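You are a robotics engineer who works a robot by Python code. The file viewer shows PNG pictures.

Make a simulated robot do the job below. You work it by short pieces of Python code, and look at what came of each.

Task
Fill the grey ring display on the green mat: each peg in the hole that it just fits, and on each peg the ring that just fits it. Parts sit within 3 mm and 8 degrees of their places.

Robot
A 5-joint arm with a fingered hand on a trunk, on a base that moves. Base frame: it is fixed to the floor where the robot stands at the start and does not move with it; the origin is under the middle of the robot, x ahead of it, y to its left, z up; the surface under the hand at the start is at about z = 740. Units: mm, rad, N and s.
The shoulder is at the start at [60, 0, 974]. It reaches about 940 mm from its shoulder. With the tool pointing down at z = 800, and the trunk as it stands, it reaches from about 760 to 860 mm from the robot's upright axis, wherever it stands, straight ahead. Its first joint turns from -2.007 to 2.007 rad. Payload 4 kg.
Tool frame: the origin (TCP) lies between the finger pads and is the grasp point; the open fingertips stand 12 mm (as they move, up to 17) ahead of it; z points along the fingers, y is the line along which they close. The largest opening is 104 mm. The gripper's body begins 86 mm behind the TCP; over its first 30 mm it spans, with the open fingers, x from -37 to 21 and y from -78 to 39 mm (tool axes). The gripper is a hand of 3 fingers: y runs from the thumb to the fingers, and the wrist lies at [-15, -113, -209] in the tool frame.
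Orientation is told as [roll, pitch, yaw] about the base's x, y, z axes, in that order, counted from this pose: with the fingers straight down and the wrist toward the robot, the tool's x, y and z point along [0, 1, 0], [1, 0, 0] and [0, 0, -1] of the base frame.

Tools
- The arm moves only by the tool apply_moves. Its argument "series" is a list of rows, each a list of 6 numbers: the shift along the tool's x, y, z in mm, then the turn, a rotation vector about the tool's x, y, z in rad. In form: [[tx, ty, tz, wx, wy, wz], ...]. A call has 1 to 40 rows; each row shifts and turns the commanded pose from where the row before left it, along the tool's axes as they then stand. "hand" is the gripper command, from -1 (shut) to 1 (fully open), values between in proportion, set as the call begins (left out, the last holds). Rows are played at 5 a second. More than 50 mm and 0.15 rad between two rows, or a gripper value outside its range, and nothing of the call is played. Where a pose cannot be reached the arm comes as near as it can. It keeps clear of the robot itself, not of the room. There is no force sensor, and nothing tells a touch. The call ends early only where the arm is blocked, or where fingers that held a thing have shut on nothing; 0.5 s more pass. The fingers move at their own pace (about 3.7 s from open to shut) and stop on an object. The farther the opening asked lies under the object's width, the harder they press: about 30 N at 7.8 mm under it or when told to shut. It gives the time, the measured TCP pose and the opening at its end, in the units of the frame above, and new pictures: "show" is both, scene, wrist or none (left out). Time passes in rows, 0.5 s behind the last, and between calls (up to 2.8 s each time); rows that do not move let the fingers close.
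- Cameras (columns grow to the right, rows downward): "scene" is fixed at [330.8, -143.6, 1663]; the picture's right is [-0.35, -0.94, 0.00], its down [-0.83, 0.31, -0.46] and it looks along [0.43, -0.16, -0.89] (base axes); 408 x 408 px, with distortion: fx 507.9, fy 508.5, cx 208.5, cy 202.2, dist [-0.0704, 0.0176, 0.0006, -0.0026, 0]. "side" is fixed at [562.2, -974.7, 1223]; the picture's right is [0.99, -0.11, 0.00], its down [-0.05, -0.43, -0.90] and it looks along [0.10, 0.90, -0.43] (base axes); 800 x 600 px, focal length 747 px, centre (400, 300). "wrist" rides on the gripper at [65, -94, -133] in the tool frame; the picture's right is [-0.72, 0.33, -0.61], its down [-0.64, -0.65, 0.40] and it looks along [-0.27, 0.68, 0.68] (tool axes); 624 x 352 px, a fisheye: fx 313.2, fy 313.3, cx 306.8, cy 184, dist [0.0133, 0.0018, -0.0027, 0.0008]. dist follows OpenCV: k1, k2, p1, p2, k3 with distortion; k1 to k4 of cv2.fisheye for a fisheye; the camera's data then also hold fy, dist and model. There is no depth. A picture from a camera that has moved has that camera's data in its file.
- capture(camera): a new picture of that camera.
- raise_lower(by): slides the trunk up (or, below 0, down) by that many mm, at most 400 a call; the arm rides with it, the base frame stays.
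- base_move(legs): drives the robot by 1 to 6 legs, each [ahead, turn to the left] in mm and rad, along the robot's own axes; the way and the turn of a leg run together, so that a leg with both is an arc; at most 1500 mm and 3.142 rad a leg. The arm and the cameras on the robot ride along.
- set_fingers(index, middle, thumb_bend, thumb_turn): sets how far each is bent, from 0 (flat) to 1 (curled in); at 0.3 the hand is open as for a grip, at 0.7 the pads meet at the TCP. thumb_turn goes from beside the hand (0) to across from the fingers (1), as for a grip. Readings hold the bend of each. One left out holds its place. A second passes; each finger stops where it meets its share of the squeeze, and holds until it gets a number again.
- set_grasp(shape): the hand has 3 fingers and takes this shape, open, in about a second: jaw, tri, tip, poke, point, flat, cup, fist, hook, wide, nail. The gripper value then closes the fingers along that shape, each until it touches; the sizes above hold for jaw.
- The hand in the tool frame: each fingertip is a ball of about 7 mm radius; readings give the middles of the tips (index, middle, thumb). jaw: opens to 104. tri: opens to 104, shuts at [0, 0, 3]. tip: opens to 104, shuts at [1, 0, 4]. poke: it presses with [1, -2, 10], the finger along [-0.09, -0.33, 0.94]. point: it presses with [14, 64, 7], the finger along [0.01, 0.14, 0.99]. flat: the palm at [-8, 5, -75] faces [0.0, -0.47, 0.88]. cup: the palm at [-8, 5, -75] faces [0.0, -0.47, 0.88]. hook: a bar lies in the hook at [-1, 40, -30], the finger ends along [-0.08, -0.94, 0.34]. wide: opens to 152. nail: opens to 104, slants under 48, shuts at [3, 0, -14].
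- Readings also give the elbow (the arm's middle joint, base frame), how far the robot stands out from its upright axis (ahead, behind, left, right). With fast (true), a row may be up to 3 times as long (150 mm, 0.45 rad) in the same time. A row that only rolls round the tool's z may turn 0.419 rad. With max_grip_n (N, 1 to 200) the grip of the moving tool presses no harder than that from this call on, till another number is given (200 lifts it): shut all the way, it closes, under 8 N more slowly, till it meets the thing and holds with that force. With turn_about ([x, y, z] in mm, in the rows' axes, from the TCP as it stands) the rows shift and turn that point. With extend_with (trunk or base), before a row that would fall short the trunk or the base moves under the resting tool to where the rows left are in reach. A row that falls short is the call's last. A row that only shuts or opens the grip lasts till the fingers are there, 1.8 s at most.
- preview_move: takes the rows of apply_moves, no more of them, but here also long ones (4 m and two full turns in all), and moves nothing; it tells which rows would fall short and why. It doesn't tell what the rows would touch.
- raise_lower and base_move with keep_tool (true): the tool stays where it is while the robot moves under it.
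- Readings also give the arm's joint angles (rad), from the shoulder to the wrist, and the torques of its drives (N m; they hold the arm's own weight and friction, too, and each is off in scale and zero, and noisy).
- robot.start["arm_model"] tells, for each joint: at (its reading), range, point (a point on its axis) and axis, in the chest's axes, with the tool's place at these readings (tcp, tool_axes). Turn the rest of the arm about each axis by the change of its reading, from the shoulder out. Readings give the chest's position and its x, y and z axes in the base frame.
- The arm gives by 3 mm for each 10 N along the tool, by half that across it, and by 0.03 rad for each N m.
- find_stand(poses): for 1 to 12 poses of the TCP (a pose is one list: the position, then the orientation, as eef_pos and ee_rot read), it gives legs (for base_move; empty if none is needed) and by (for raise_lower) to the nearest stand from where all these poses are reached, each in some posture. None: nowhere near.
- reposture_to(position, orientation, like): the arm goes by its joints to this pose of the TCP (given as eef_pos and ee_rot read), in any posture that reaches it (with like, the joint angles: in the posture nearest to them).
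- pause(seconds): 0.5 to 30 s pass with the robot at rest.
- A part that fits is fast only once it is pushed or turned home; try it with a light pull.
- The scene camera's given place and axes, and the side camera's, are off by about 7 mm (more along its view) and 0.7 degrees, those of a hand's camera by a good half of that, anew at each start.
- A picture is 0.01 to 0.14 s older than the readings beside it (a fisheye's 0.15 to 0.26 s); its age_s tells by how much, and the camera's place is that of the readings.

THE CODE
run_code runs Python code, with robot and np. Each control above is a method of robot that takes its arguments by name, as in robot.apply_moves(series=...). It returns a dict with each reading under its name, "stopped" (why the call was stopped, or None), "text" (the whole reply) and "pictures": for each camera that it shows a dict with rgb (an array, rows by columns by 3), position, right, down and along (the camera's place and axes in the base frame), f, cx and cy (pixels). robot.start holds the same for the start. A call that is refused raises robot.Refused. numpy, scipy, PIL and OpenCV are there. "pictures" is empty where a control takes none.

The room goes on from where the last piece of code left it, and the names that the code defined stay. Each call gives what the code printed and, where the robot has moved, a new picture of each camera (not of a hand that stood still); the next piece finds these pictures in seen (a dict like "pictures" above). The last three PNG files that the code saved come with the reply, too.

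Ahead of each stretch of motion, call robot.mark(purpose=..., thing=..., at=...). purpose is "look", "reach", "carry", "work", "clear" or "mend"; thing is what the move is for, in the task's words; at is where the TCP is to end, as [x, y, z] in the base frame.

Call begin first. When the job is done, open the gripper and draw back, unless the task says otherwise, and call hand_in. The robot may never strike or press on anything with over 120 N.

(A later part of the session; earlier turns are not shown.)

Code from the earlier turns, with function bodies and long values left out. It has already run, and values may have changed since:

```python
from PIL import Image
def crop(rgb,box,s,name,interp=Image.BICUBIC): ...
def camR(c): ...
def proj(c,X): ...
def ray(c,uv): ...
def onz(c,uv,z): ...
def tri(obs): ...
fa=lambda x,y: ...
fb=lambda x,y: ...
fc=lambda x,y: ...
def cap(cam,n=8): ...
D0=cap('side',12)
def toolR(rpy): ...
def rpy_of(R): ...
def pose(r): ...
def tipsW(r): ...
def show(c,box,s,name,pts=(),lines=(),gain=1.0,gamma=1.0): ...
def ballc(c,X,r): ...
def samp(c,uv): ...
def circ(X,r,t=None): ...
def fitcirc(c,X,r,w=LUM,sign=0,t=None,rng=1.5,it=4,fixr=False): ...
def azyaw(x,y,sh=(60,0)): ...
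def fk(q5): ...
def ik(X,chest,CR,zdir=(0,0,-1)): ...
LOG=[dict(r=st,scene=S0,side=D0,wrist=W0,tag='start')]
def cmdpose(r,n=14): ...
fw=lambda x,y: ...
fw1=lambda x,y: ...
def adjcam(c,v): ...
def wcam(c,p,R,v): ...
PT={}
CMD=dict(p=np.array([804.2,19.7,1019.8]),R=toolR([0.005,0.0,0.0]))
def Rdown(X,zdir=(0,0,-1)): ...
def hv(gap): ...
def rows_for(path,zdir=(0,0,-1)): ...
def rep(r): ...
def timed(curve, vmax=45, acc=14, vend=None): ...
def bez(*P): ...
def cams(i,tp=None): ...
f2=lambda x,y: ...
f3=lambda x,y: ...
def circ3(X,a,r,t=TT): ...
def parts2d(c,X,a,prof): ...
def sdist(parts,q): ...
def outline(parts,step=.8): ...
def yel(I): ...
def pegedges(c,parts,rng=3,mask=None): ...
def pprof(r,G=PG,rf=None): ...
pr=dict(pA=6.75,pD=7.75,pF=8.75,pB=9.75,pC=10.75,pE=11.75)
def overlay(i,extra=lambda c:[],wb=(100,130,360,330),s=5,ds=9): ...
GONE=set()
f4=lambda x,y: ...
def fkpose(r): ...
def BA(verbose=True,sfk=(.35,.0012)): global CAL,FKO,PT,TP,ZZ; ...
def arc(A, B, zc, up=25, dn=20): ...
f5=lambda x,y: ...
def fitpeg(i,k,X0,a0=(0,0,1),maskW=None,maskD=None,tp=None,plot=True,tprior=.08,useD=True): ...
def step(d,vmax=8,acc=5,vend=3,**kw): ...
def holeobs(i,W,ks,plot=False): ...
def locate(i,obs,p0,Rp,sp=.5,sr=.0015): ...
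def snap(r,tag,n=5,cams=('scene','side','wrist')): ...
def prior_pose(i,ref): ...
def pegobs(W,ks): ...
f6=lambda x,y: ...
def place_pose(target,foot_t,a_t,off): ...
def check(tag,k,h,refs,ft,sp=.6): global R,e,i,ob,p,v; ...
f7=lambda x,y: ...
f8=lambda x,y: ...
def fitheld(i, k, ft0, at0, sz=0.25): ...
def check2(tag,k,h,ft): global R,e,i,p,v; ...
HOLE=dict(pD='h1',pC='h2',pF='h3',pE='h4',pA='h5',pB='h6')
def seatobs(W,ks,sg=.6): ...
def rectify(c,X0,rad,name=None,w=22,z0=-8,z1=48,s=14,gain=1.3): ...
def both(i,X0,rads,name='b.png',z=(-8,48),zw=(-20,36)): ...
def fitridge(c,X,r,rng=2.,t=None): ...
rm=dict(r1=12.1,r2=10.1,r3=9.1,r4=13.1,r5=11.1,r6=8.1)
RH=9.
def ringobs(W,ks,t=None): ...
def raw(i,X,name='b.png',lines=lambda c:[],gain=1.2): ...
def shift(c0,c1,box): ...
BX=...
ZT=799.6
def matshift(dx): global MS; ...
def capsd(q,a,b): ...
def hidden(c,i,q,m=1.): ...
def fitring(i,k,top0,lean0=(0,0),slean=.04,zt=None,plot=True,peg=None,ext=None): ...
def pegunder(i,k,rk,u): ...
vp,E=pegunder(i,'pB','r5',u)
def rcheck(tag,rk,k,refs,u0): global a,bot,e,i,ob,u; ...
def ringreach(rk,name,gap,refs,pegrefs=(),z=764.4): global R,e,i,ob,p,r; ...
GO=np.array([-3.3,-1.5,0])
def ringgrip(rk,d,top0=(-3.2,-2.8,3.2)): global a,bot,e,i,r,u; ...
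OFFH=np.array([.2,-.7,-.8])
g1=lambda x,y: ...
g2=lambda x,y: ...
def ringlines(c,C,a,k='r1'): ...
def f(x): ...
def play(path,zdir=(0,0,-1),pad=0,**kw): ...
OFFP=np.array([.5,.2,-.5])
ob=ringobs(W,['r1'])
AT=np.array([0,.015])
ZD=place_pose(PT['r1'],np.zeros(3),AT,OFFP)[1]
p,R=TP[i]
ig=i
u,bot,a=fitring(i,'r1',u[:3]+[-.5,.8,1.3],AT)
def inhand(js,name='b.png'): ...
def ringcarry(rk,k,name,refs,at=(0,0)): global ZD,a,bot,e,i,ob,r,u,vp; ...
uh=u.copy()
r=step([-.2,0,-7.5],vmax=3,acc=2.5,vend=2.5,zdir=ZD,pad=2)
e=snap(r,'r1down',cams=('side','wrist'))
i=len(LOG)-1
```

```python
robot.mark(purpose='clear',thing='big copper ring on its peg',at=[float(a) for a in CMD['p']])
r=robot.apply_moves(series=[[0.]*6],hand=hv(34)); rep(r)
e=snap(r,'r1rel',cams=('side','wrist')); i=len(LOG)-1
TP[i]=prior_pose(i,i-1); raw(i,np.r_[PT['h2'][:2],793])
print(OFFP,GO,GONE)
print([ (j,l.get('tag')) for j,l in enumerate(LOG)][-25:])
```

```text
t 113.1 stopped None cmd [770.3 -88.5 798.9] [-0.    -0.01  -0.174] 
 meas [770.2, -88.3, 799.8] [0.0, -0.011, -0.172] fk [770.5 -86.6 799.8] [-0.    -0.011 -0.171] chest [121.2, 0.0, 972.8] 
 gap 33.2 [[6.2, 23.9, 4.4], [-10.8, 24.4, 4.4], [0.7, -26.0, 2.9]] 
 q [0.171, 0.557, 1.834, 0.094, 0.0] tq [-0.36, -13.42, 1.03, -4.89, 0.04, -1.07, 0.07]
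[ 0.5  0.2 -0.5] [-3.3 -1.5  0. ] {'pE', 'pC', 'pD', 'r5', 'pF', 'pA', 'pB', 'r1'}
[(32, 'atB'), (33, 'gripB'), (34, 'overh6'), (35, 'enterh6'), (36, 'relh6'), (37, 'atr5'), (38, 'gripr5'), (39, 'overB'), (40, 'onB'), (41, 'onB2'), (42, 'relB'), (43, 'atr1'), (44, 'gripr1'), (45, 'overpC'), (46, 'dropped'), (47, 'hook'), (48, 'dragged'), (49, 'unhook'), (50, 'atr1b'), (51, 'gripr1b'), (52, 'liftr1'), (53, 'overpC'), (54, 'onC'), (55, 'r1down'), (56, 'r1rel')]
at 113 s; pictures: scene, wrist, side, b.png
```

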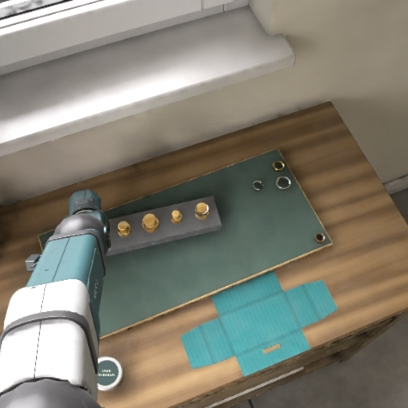

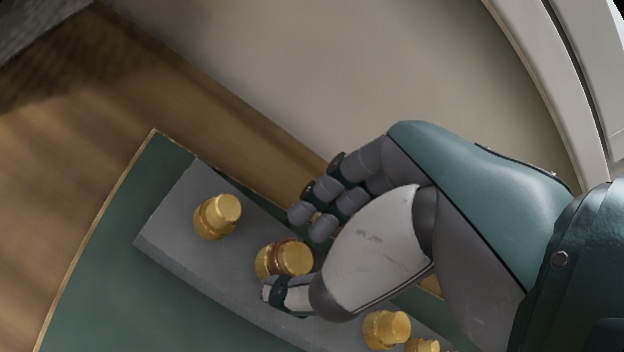

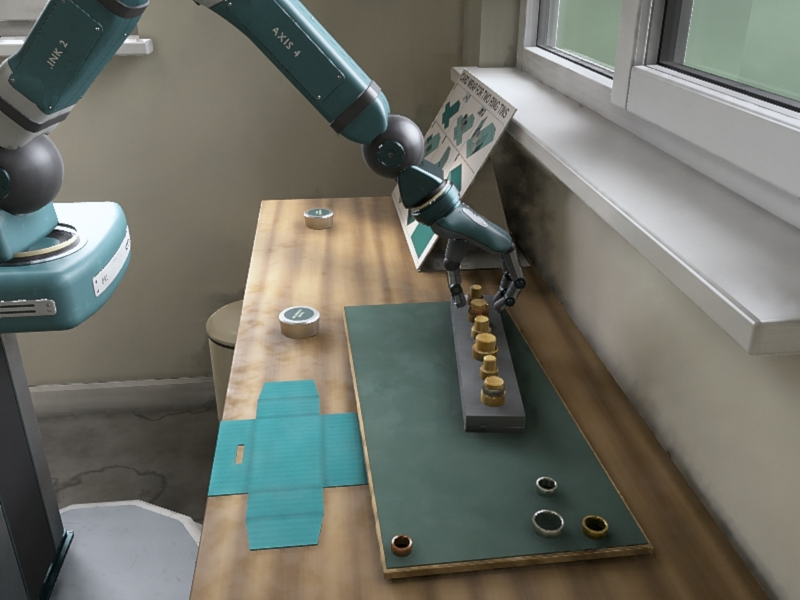

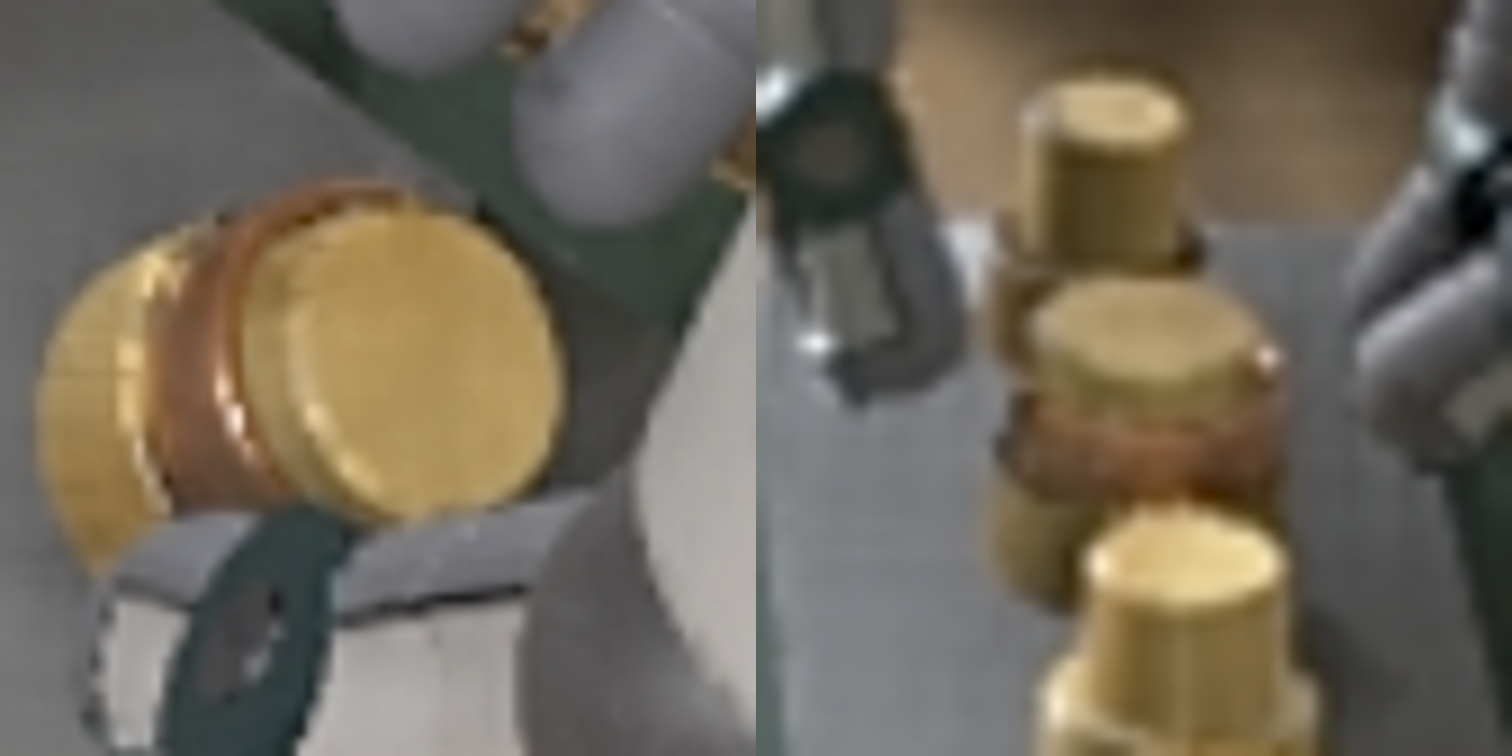

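```python
def ringreach2(rk,name,gap,refs,pegrefs=(),at=(0,.025),gt=(-2.5,-1.2,3.2),off=(.5,0,-.5)):
    global r,e,i,p,R,ob,ZD,AT
    AT=list(at)
    X,ZD=place_pose(PT[rk],np.array(gt),AT,np.array(off))
    robot.mark(purpose='reach',thing=name,at=[float(a) for a in X])
    path=timed(arc(CMD['p'],X,826,up=10,dn=32),vmax=46,acc=11,vend=5)
    pv=robot.preview_move(series=rows_for(path,ZD)[0]); print(len(path),pv['text'].split('\n')[0]); assert 'every row' in pv['text']
    r=play(path,ZD,hand=hv(gap),pad=2)
    e=snap(r,'at'+rk,cams=('side','wrist')); i=len(LOG)-1
    TP[i]=(CMD['p']+np.array(off),CMD['R']); W=cams(i)[2]
    ob=ringobs(W,list(refs)+[rk])+seatobs(W,pegrefs)
    locate(i,ob,*TP[i],sp=.8,sr=.002)
    p,R=TP[i]; t0=R.T@(PT[rk]-p); print('ring top in tool',t0.round(2)); return fitring(i,rk,t0,AT)
for j in (37,38,43,44,50,51): print(j,LOG[j]['tag'],LOG[j]['cmd'][0].round(1))
ringreach2('r2','brass ring',34,['r3'])
```

```text
37 atr5 [ 677.1 -382.4  764.6]
38 gripr5 [ 677.1 -382.4  762.8]
43 atr1 [ 813.3 -421.3  765.1]
44 gripr1 [ 813.  -421.2  763.5]
50 atr1b [ 820.4 -244.5  763.6]
51 gripr1b [ 820.4 -244.5  760.6]
17 every row is in reach
t 117.0 stopped None cmd [ 794.9 -474.6  764.4] [-0.    -0.025 -0.677] 
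 meas [796.4, -474.3, 767.0] [0.0, -0.024, -0.676] fk [ 796.1 -472.5  765.5] [-0.    -0.022 -0.674] chest [121.2, -0.1, 972.8] 
 gap 32.9 [[6.2, 23.9, 4.4], [-10.8, 24.4, 4.4], [0.7, -26.0, 2.9]] 
 q [0.674, 1.114, 0.897, 0.463, 0.0] tq [-0.04, -19.44, 0.85, -5.76, 0.02, -1.11, 0.12]
located [ 796.13 -474.73  764.72] vs prior [ 0.77 -0.12  0.84] [-0.0001 -0.0001  0.0003] minus cmd [ 1.27 -0.12  0.34] res [-0.2  0.4  0.3 -0.8]
ring top in tool [-2.88 -1.9   4.03]
r2 top in tool [-3.27 -1.6   4.74] lean [-0.    0.03] world axis [ 0.003 -0.003  1.   ] bottom [ 792.9  -476.33  750.94] sd [0.095 0.107 0.132 0.016 0.016] [72, 72, 15]
at 117 s; pictures: scene, wrist, side, a.png
```

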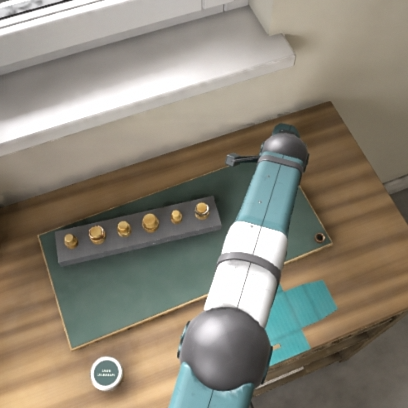

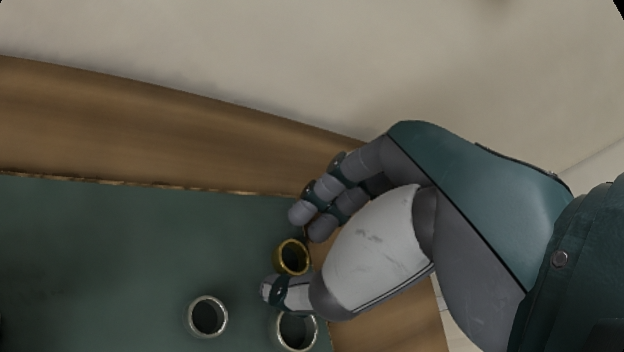

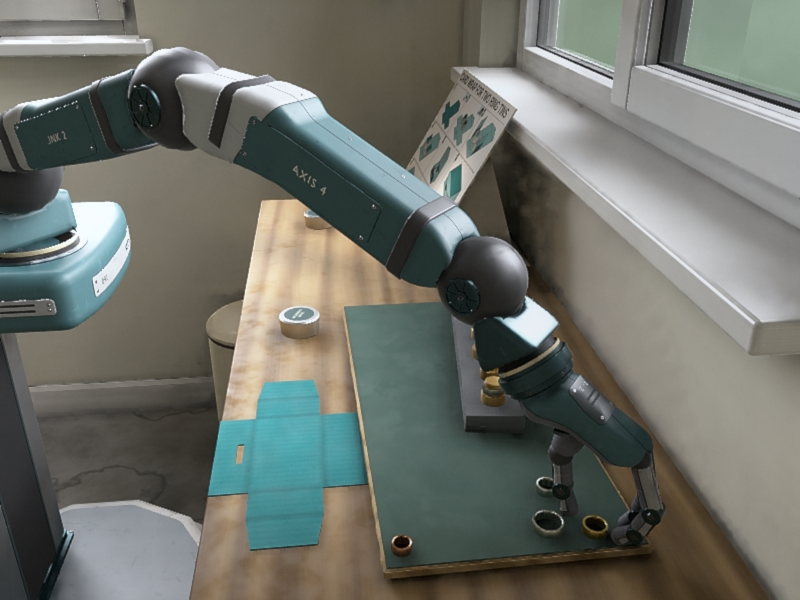

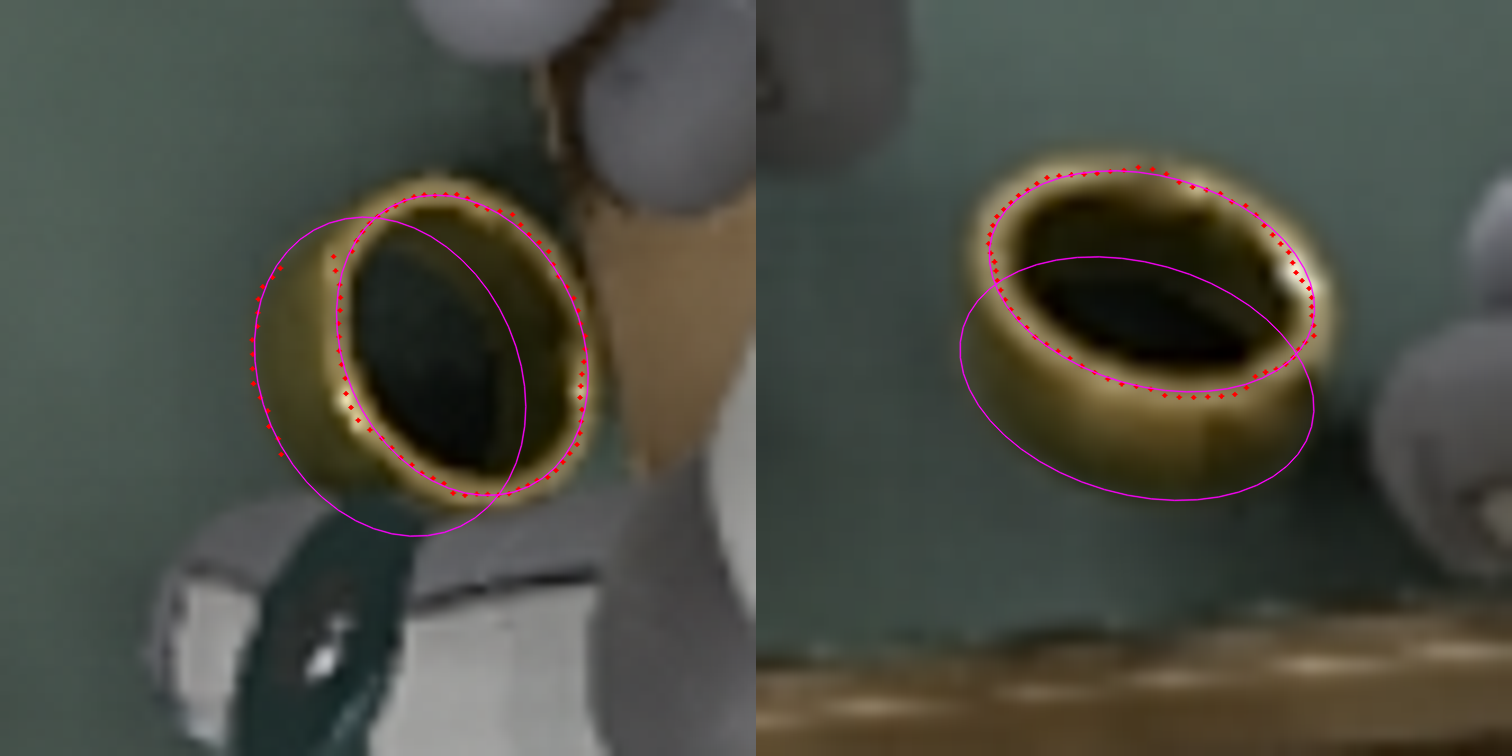

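```python
def ringgrip(rk,name,dz,dxy=(0,0),pad=7):
    global r,e,i,ig,u,bot,a
    A=CMD['p'].copy(); d=np.r_[dxy,0]
    r=play([A+d+[0,0,-dz*f] for f in (.5,.65,.85,1)],ZD,pad=pad,hand=-1,max_grip_n=5)
    e=snap(r,'grip'+rk,cams=('side','wrist')); ig=i=len(LOG)-1
    TP[i]=prior_pose(i,i-1); raw(i,PT[rk]-[0,0,6])
ringgrip('r2','brass ring',3.5)
```

```text
t 119.3 stopped None cmd [ 794.9 -474.6  760.9] [-0.    -0.025 -0.677] 
 meas [794.6, -473.4, 763.8] [0.001, -0.021, -0.678] fk [ 795.8 -472.2  763.9] [-0.    -0.023 -0.674] chest [120.9, 0.2, 972.8] 
 gap 11.3 [[6.1, 11.3, 4.0], [-11.8, 15.2, 5.3], [1.1, -16.1, 3.6]] 
 q [0.674, 1.114, 0.902, 0.457, 0.0] tq [0.34, -17.28, 0.71, -5.5, 0.04, -1.04, 0.14]
at 119 s; pictures: scene, wrist, side, b.png
```

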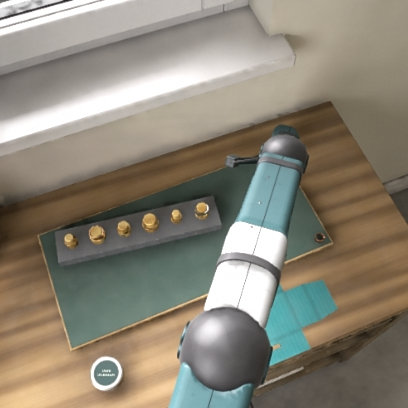

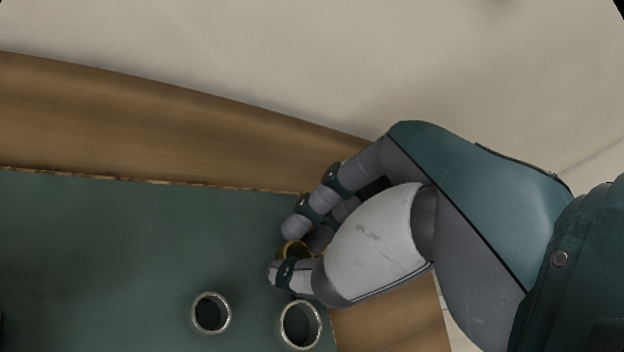

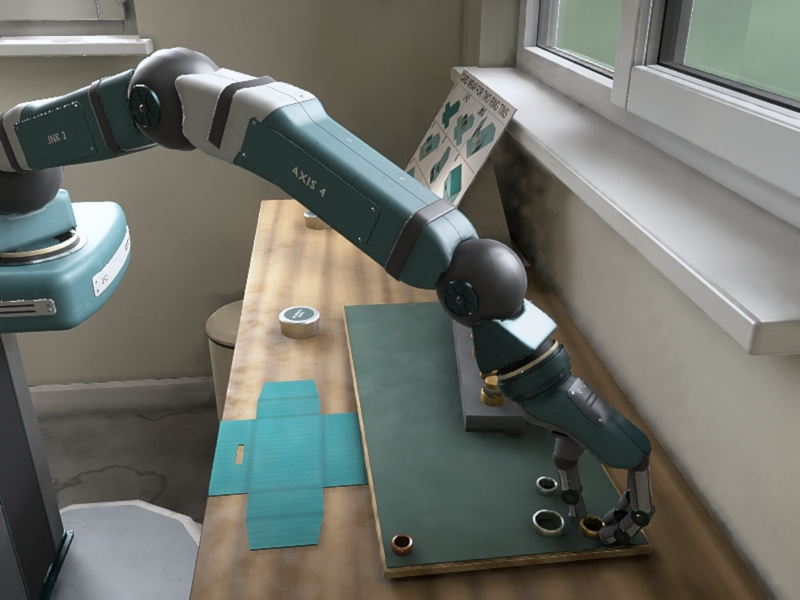

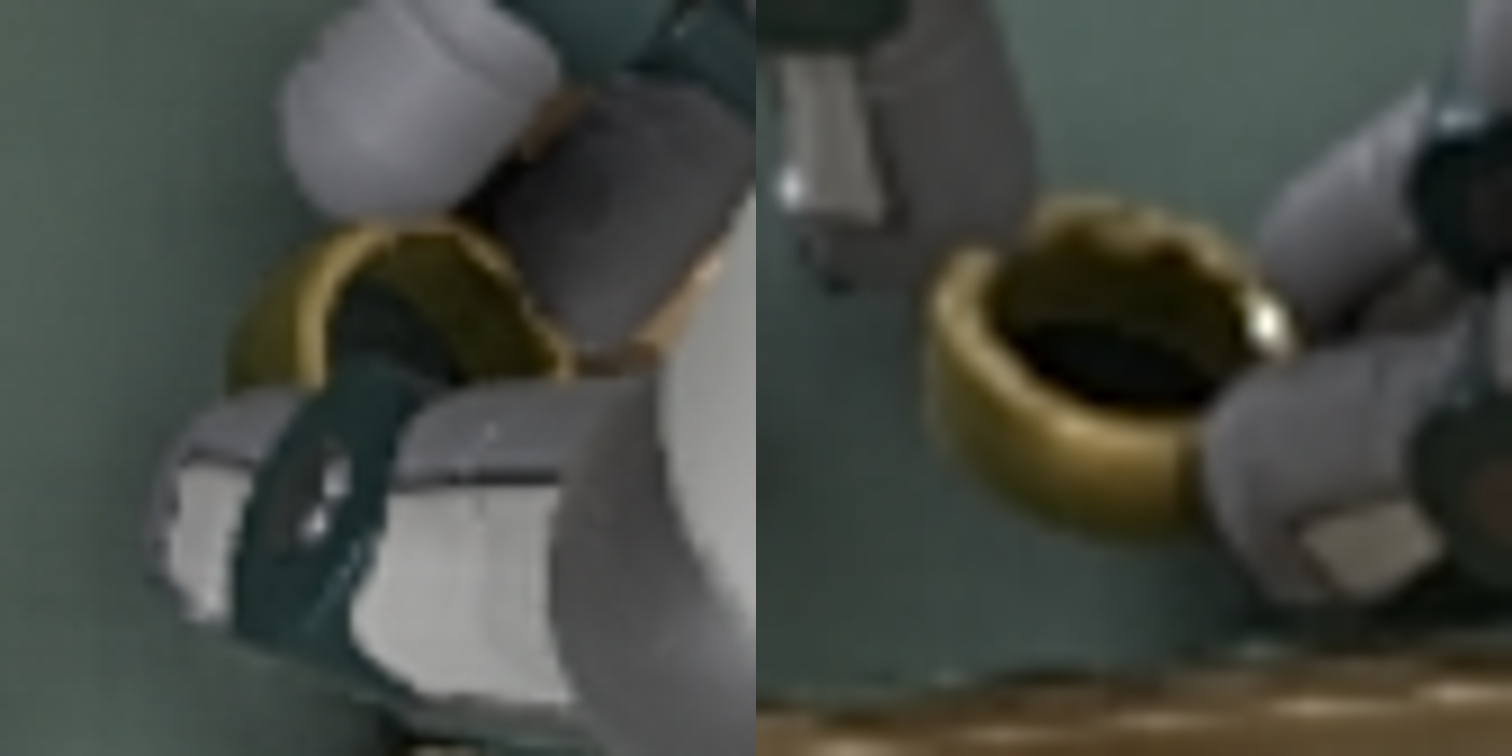

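```python
def ringlift(rk,name,k,u0,refs=(),mat=True):
    global r,e,i,u,bot,a,ob
    A=CMD['p'].copy()
    robot.mark(purpose='carry',thing=name,at=[float(PT[HOLE[k]][0]+3),float(PT[HOLE[k]][1]+3),799.])
    r=play([A+[0,0,2.5],A+[0,0,5.5],A+[0,0,9.5]],ZD,pad=3)
    e=snap(r,'lift'+rk,cams=('side','wrist')); i=len(LOG)-1
    TP[i]=prior_pose(i,ig-1)
    if refs:
        ob=ringobs(cams(i)[2],list(refs)); locate(i,ob,*TP[i],sp=.8,sr=.002)
    u,bot,a=fitring(i,rk,u0,AT); inhand([ig,i])
W=cams(ig)[2]; locate(ig,ringobs(W,['r3','r4']),*TP[ig],sp=1.5,sr=.002); ug,_,_=fitring(ig,'r2',[-5,-1.9,3],AT)
```

```text
located [ 794.66 -474.04  762.03] vs prior [-1.47  0.69  0.82] [-0.0001  0.0001 -0.    ] minus cmd [-0.2   0.57  1.16] res [-0.3 -0.   0.3  0.2]
r2 top in tool [-4.53 -2.07  1.65] lean [-0.006  0.049] world axis [ 0.016 -0.019  1.   ] bottom [ 790.09 -476.13  751.33] sd [0.133 0.188 0.203 0.021 0.031] [34, 66, 6]
at 119 s; pictures: a.png
```

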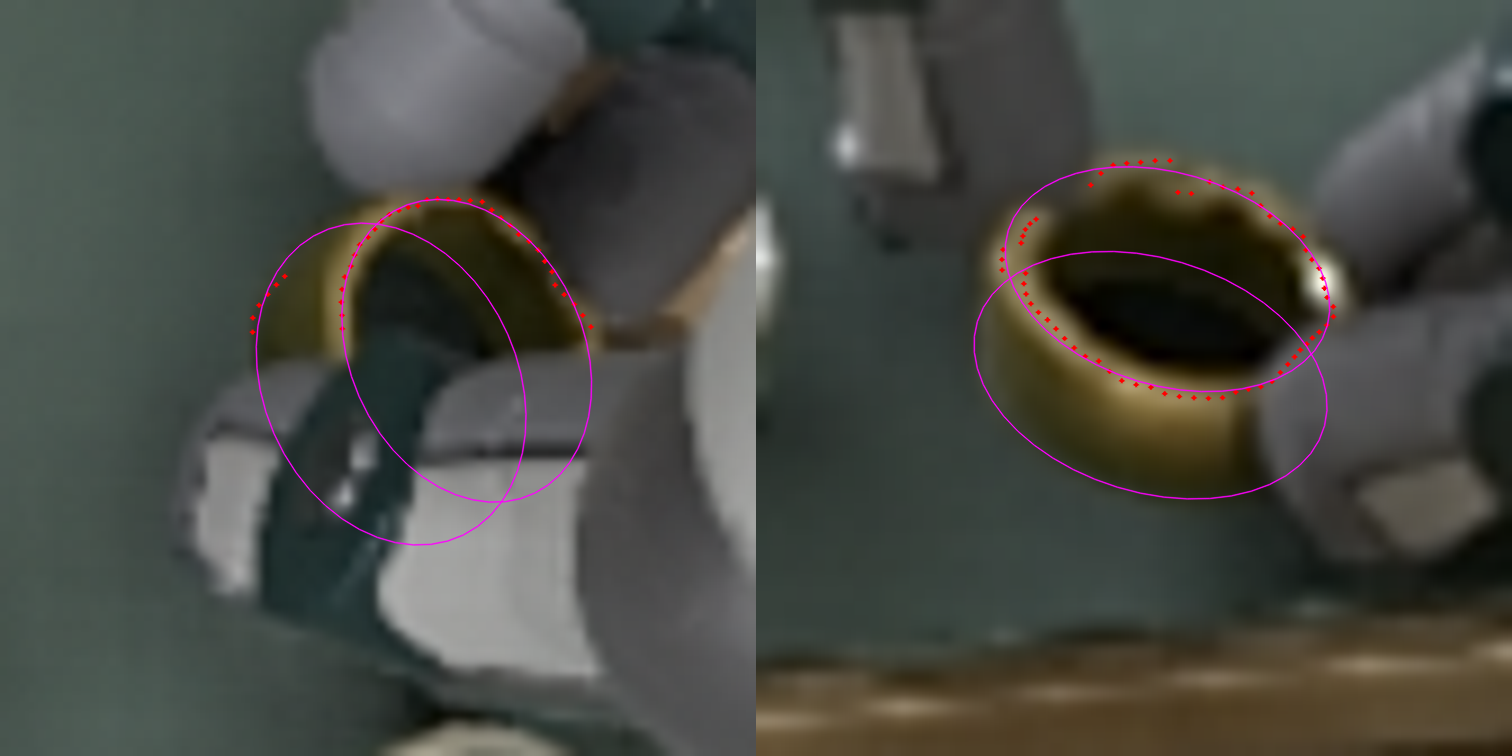

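```python
ringlift('r2','brass ring','pF',ug[:3],['r3','r4'])
```

```text
t 120.6 stopped None cmd [ 794.9 -474.6  770.4] [-0.    -0.025 -0.677] 
 meas [794.3, -474.2, 771.2] [-0.001, -0.022, -0.677] fk [ 795.6 -473.1  772.1] [-0.    -0.023 -0.675] chest [121.2, -0.1, 972.8] 
 gap 12.1 [[6.1, 11.3, 4.0], [-11.2, 15.1, 5.3], [0.0, -12.4, 3.1]] 
 q [0.675, 1.103, 0.899, 0.471, 0.0] tq [-0.34, -18.89, 0.95, -6.3, 0.09, -1.14, 0.12]
located [ 795.03 -474.93  770.8 ] vs prior [-1.1  -0.2   0.08] [0.     0.0001 0.0002] minus cmd [ 0.17 -0.32  0.43] res [0.1 0.1 0.  0.2]
r2 top in tool [-3.82 -2.3   0.99] lean [0.008 0.048] world axis [ 0.022 -0.008  1.   ] bottom [ 790.66 -476.41  760.76] sd [0.245 0.281 0.438 0.033 0.059] [12, 23, 5]
at 121 s; pictures: scene, wrist, side, a.png, b.png
```

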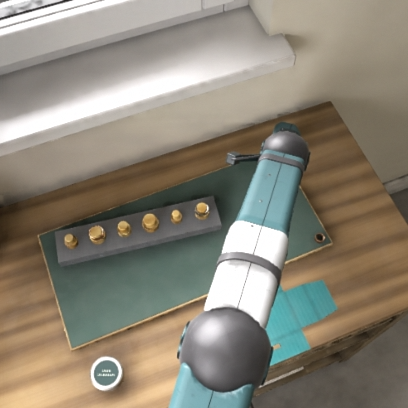

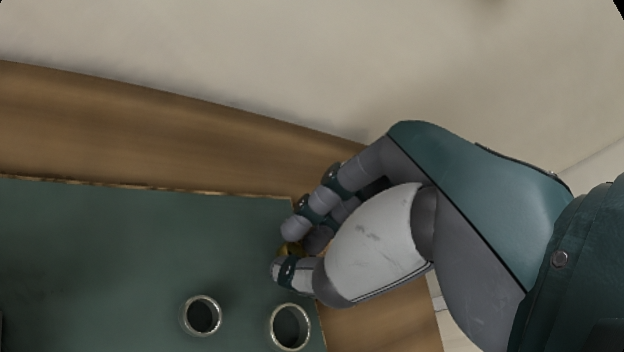

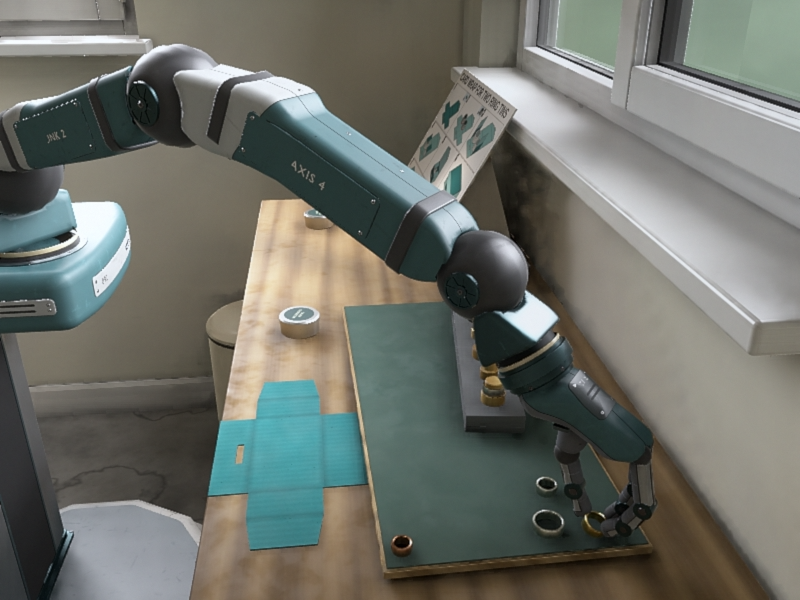

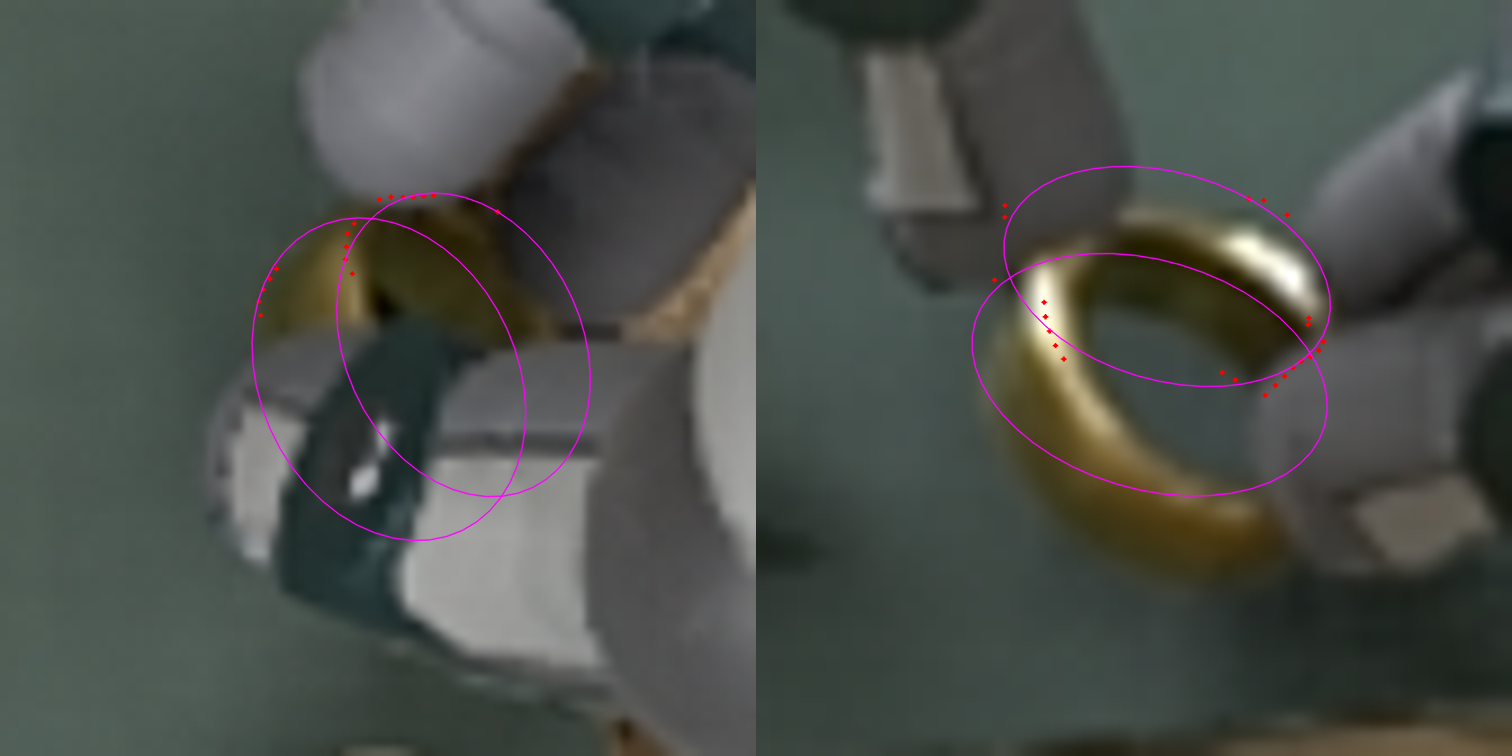

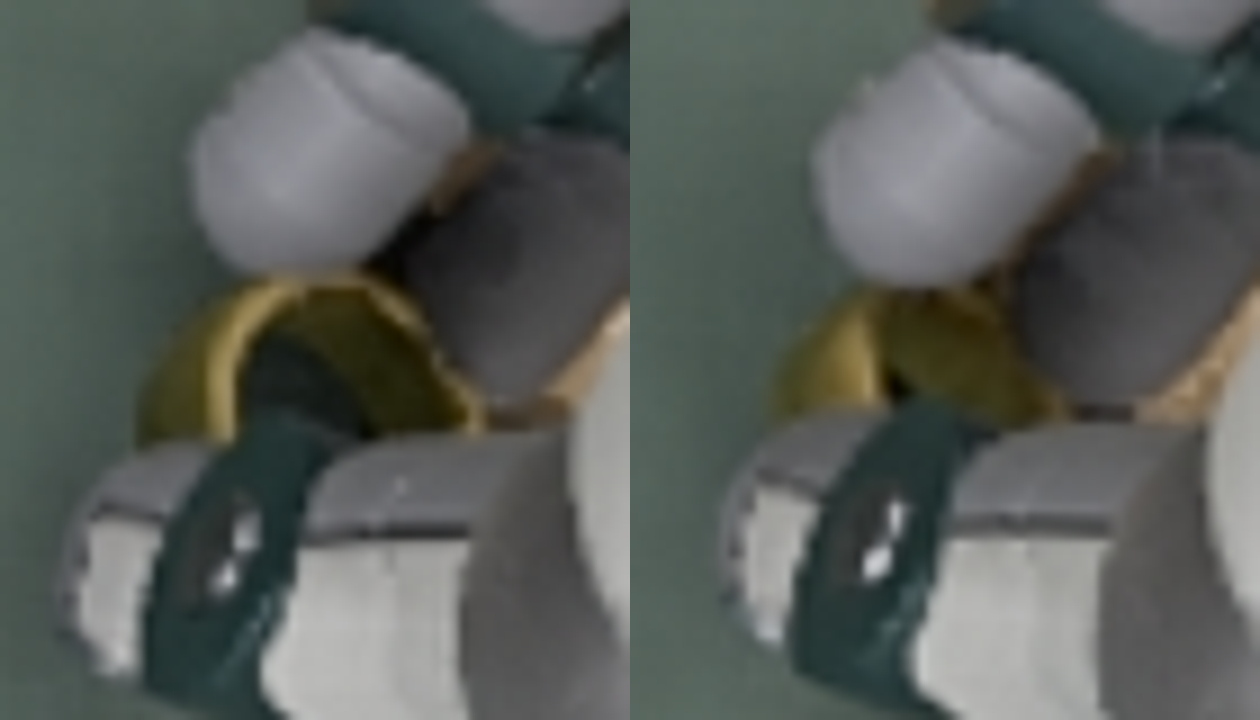

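```python
for j in (37,38,39,44,45,50,51,52,53,57,58,59):
    rr=LOG[j]['r']; print(j,LOG[j]['tag'],{k:np.round(v,2).tolist() for k,v in rr.items() if 'tip' in k or 'torq' in k})
print(LOG[59]['r'].keys())
for t0,l0 in (([-4.5,0,5],[-.4,.2]),([-5,-1,6],[-.45,.15]),([-4,0,4.5],[-.3,.25])):
    ut,bt,at_=fitring(59,'r2',t0,l0,slean=1.)
```

```text
37 atr5 {'fingertips': [[5.7, 24.9, 4.4], [-11.1, 25.4, 4.0], [-0.4, -25.3, 2.8]], 'joint torques': [-0.15, -15.06, 0.78, -5.11, 0.13, -1.09, 0.01]}
38 gripr5 {'fingertips': [[6.6, 13.0, 3.8], [-11.3, 13.1, 4.7], [-0.2, -20.5, 3.5]], 'joint torques': [-0.32, -13.31, 0.68, -4.42, 0.07, -1.35, 0.06]}
39 overB {'fingertips': [[6.6, 13.0, 3.8], [-12.2, 14.1, 5.4], [0.1, -19.3, 3.4]], 'joint torques': [-0.05, -14.53, 1.01, -5.34, 0.05, -1.06, 0.11]}
44 gripr1 {'fingertips': [[6.2, 15.8, 3.6], [-11.8, 17.0, 3.7], [1.5, -18.6, 3.2]], 'joint torques': [0.05, -18.75, 0.57, -5.59, 0.08, -0.95, 0.03]}
45 overpC {'fingertips': [[6.1, 7.9, 4.1], [-10.8, 6.0, 3.9], [-0.2, -8.9, 2.9]], 'joint torques': [-0.56, -13.9, 0.88, -4.78, 0.08, -0.94, 0.12]}
50 atr1b {'fingertips': [[5.9, 25.0, 4.7], [-10.8, 24.9, 3.9], [-0.3, -25.0, 3.3]], 'joint torques': [-0.2, -16.53, 1.02, -5.25, 0.1, -1.2, 0.09]}
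51 gripr1b {'fingertips': [[6.2, 14.1, 4.7], [-11.2, 15.5, 3.9], [0.0, -20.5, 2.9]], 'joint torques': [-0.13, -15.29, 0.67, -4.67, 0.13, -0.72, 0.04]}
52 liftr1 {'fingertips': [[6.2, 14.1, 4.7], [-11.2, 15.5, 3.9], [0.0, -20.5, 2.9]], 'joint torques': [0.2, -16.17, 0.95, -5.43, 0.09, -1.18, 0.08]}
53 overpC {'fingertips': [[6.2, 14.1, 4.7], [-11.2, 15.5, 3.9], [0.0, -20.5, 2.9]], 'joint torques': [-0.22, -13.91, 0.67, -5.22, 0.04, -1.11, 0.11]}
57 atr2 {'fingertips': [[6.2, 23.9, 4.4], [-10.8, 24.4, 4.4], [0.7, -26.0, 2.9]], 'joint torques': [-0.04, -19.44, 0.85, -5.76, 0.02, -1.11, 0.12]}
58 gripr2 {'fingertips': [[6.1, 11.3, 4.0], [-11.8, 15.2, 5.3], [1.1, -16.1, 3.6]], 'joint torques': [0.34, -17.28, 0.71, -5.5, 0.04, -1.04, 0.14]}
59 liftr2 {'fingertips': [[6.1, 11.3, 4.0], [-11.2, 15.1, 5.3], [0.0, -12.4, 3.1]], 'joint torques': [-0.34, -18.89, 0.95, -6.3, 0.09, -1.14, 0.12]}
dict_keys(['stopped', 'text', 't', 'eef_pos', 'ee_rot', 'finger_gap', 'shape', 'bend', 'fingertips', 'joint angles', 'joint torques', 'elbow', "joints allow a turn about the tool's z of", 'trunk travel left (down, up)', 'robot x, y, heading', 'stands out', 'chest position', 'chest axes', 'pictures'])
r2 top in tool [-4.99  1.    5.62] lean [-0.104  0.364] world axis [ 0.186 -0.275  0.943] bottom [ 791.12 -477.06  756.72] sd [0.201 0.242 0.26  0.028 0.034] [21, 52, 2]
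r2 top in tool [-4.99  0.99  5.61] lean [-0.103  0.364] world axis [ 0.187 -0.274  0.943] bottom [ 791.11 -477.07  756.73] sd [0.202 0.241 0.259 0.028 0.034] [21, 52, 2]
r2 top in tool [-4.98  0.99  5.62] lean [-0.105  0.365] world axis [ 0.187 -0.275  0.943] bottom [ 791.12 -477.05  756.72] sd [0.202 0.241 0.259 0.028 0.035] [21, 52, 2]
at 121 s; pictures: a.png
```

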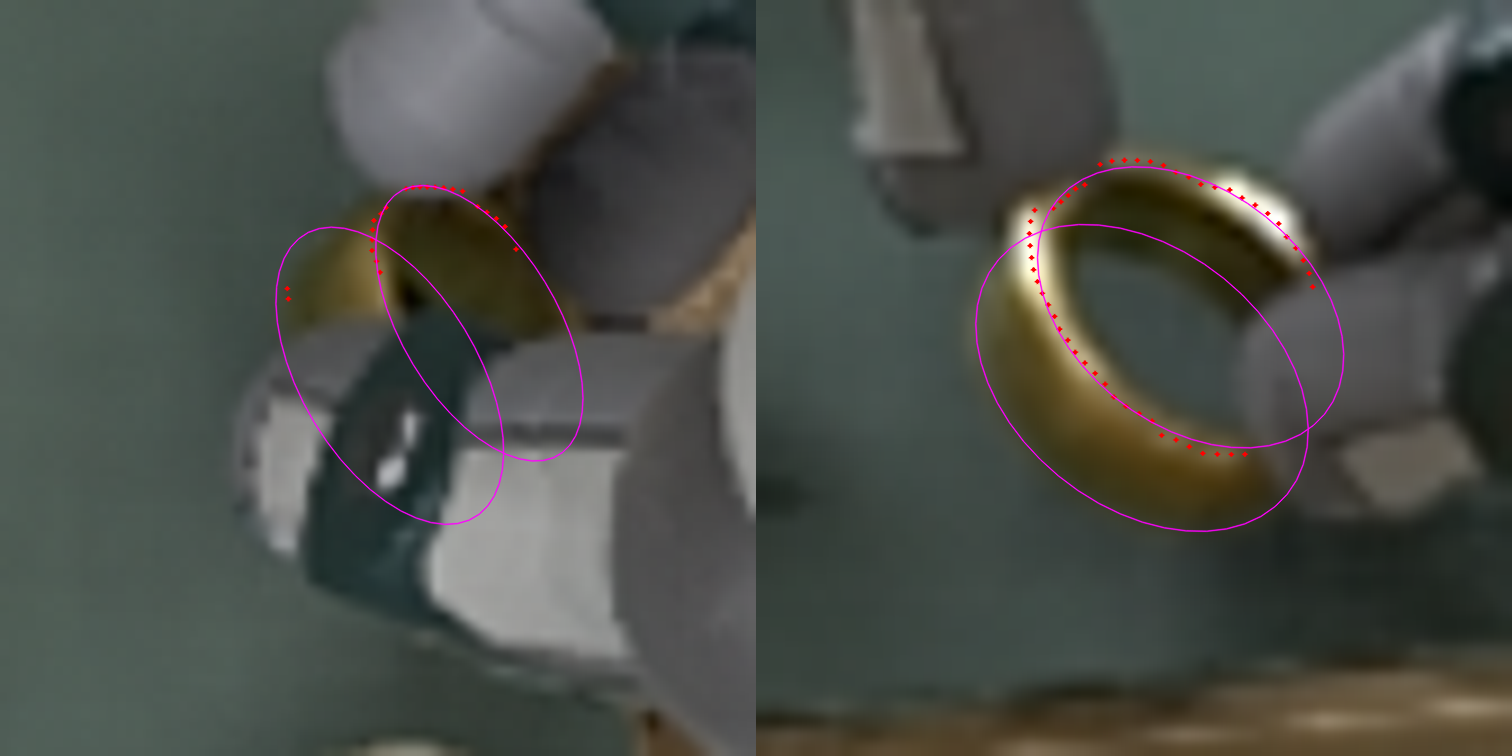

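```python
A=CMD['p'].copy()
robot.mark(purpose='mend',thing='brass ring',at=[float(A[0]),float(A[1]),762.3])
AT=[0,.04]; _,ZD=place_pose(PT['r2'],np.array([-2.5,-1.2,3.2]),AT,np.zeros(3))
r=play([A+[0,0,-1.2],A+[0,0,-2.],A+[0,0,-2.5],A+[0,0,-3.]],ZD,pad=1,hand=hv(30))
e=snap(r,'setr2',cams=('side','wrist')); i=len(LOG)-1
TP[i]=prior_pose(i,i-1); locate(i,ringobs(cams(i)[2],['r3','r4']),*TP[i],sp=.8,sr=.002)
raw(i,PT['r2']-[0,0,6])
```

```text
t 121.7 stopped None cmd [ 794.9 -474.6  767.4] [-0.    -0.04  -0.677] 
 meas [794.9, -475.4, 767.2] [0.003, -0.04, -0.681] fk [ 795.5 -472.9  769.1] [ 0.002 -0.041 -0.677] chest [121.2, -0.1, 972.8] 
 gap 31.9 [[5.5, 20.9, 4.3], [-11.3, 23.2, 3.2], [-0.6, -23.3, 2.0]] 
 q [0.675, 1.094, 0.932, 0.429, 0.003] tq [-0.17, -18.92, 0.6, -6.43, 0.04, -0.99, 0.08]
located [ 794.8  -474.69  767.76] vs prior [-0.23  0.25 -0.05] [-0.  0. -0.] minus cmd [-0.06 -0.08  0.38] res [-0.1  0.   0.1  0.1]
at 122 s; pictures: scene, wrist, side, b.png
```

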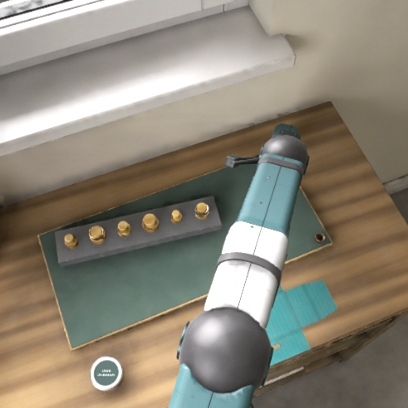

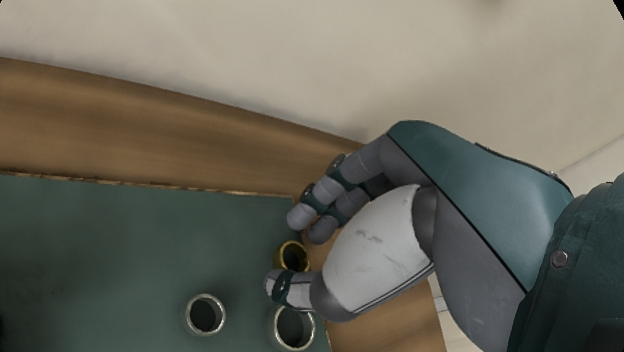

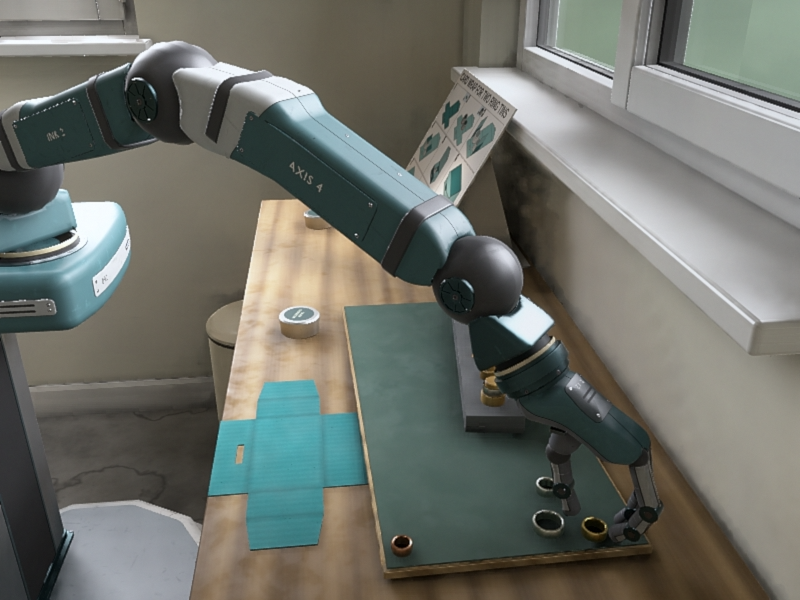

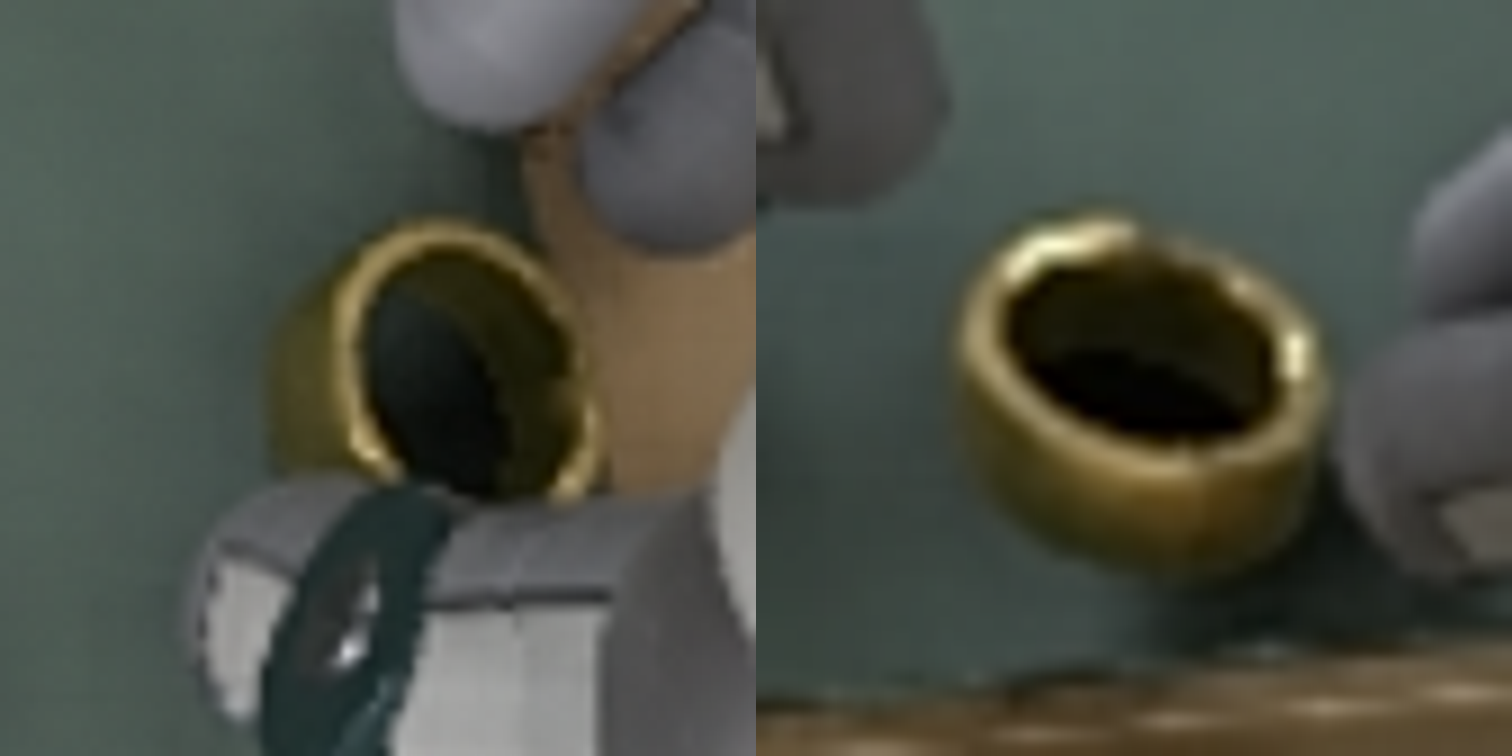

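```python
p,R=TP[i]; t0=R.T@(np.array([790.5,-479,760.2])-p)
u,bot,a=fitring(i,'r2',t0,AT); u,bot,a=fitring(i,'r2',u[:3],AT)
print({k_:tuple(shift(D0,e['side'],b).round(2).tolist()) for k_,b in BX.items()})
ims=[]
for j in (38,51,58):
    D=cams(j)[1]; uu=proj(D,TP[j][0]-[0,0,3])[0].astype(int); ims.append(show(D,(uu[0]-36,uu[1]-36,uu[0]+36,uu[1]+30),9,None,gamma=.7,gain=1.4))
Image.fromarray(np.concatenate(ims,1)).save('b.png')
```

```text
r2 top in tool [-5.36 -0.12  7.66] lean [-0.006  0.032] world axis [-0.01   0.001  1.   ] bottom [ 791.67 -479.    751.1 ] sd [0.1   0.129 0.136 0.016 0.019] [54, 72, 12]
r2 top in tool [-5.37 -0.12  7.66] lean [-0.006  0.032] world axis [-0.01   0.001  1.   ] bottom [ 791.67 -479.    751.1 ] sd [0.1   0.129 0.136 0.016 0.019] [54, 72, 12]
{'m3': (1.0, 0.19), 'm4': (0.4, 0.38), 'm1': (0.03, 0.05), 'r2': (-0.04, 2.07), 'tin': (-0.0, -0.01), 'card': (0.16, 0.16)}
at 122 s; pictures: a.png, b.png
```

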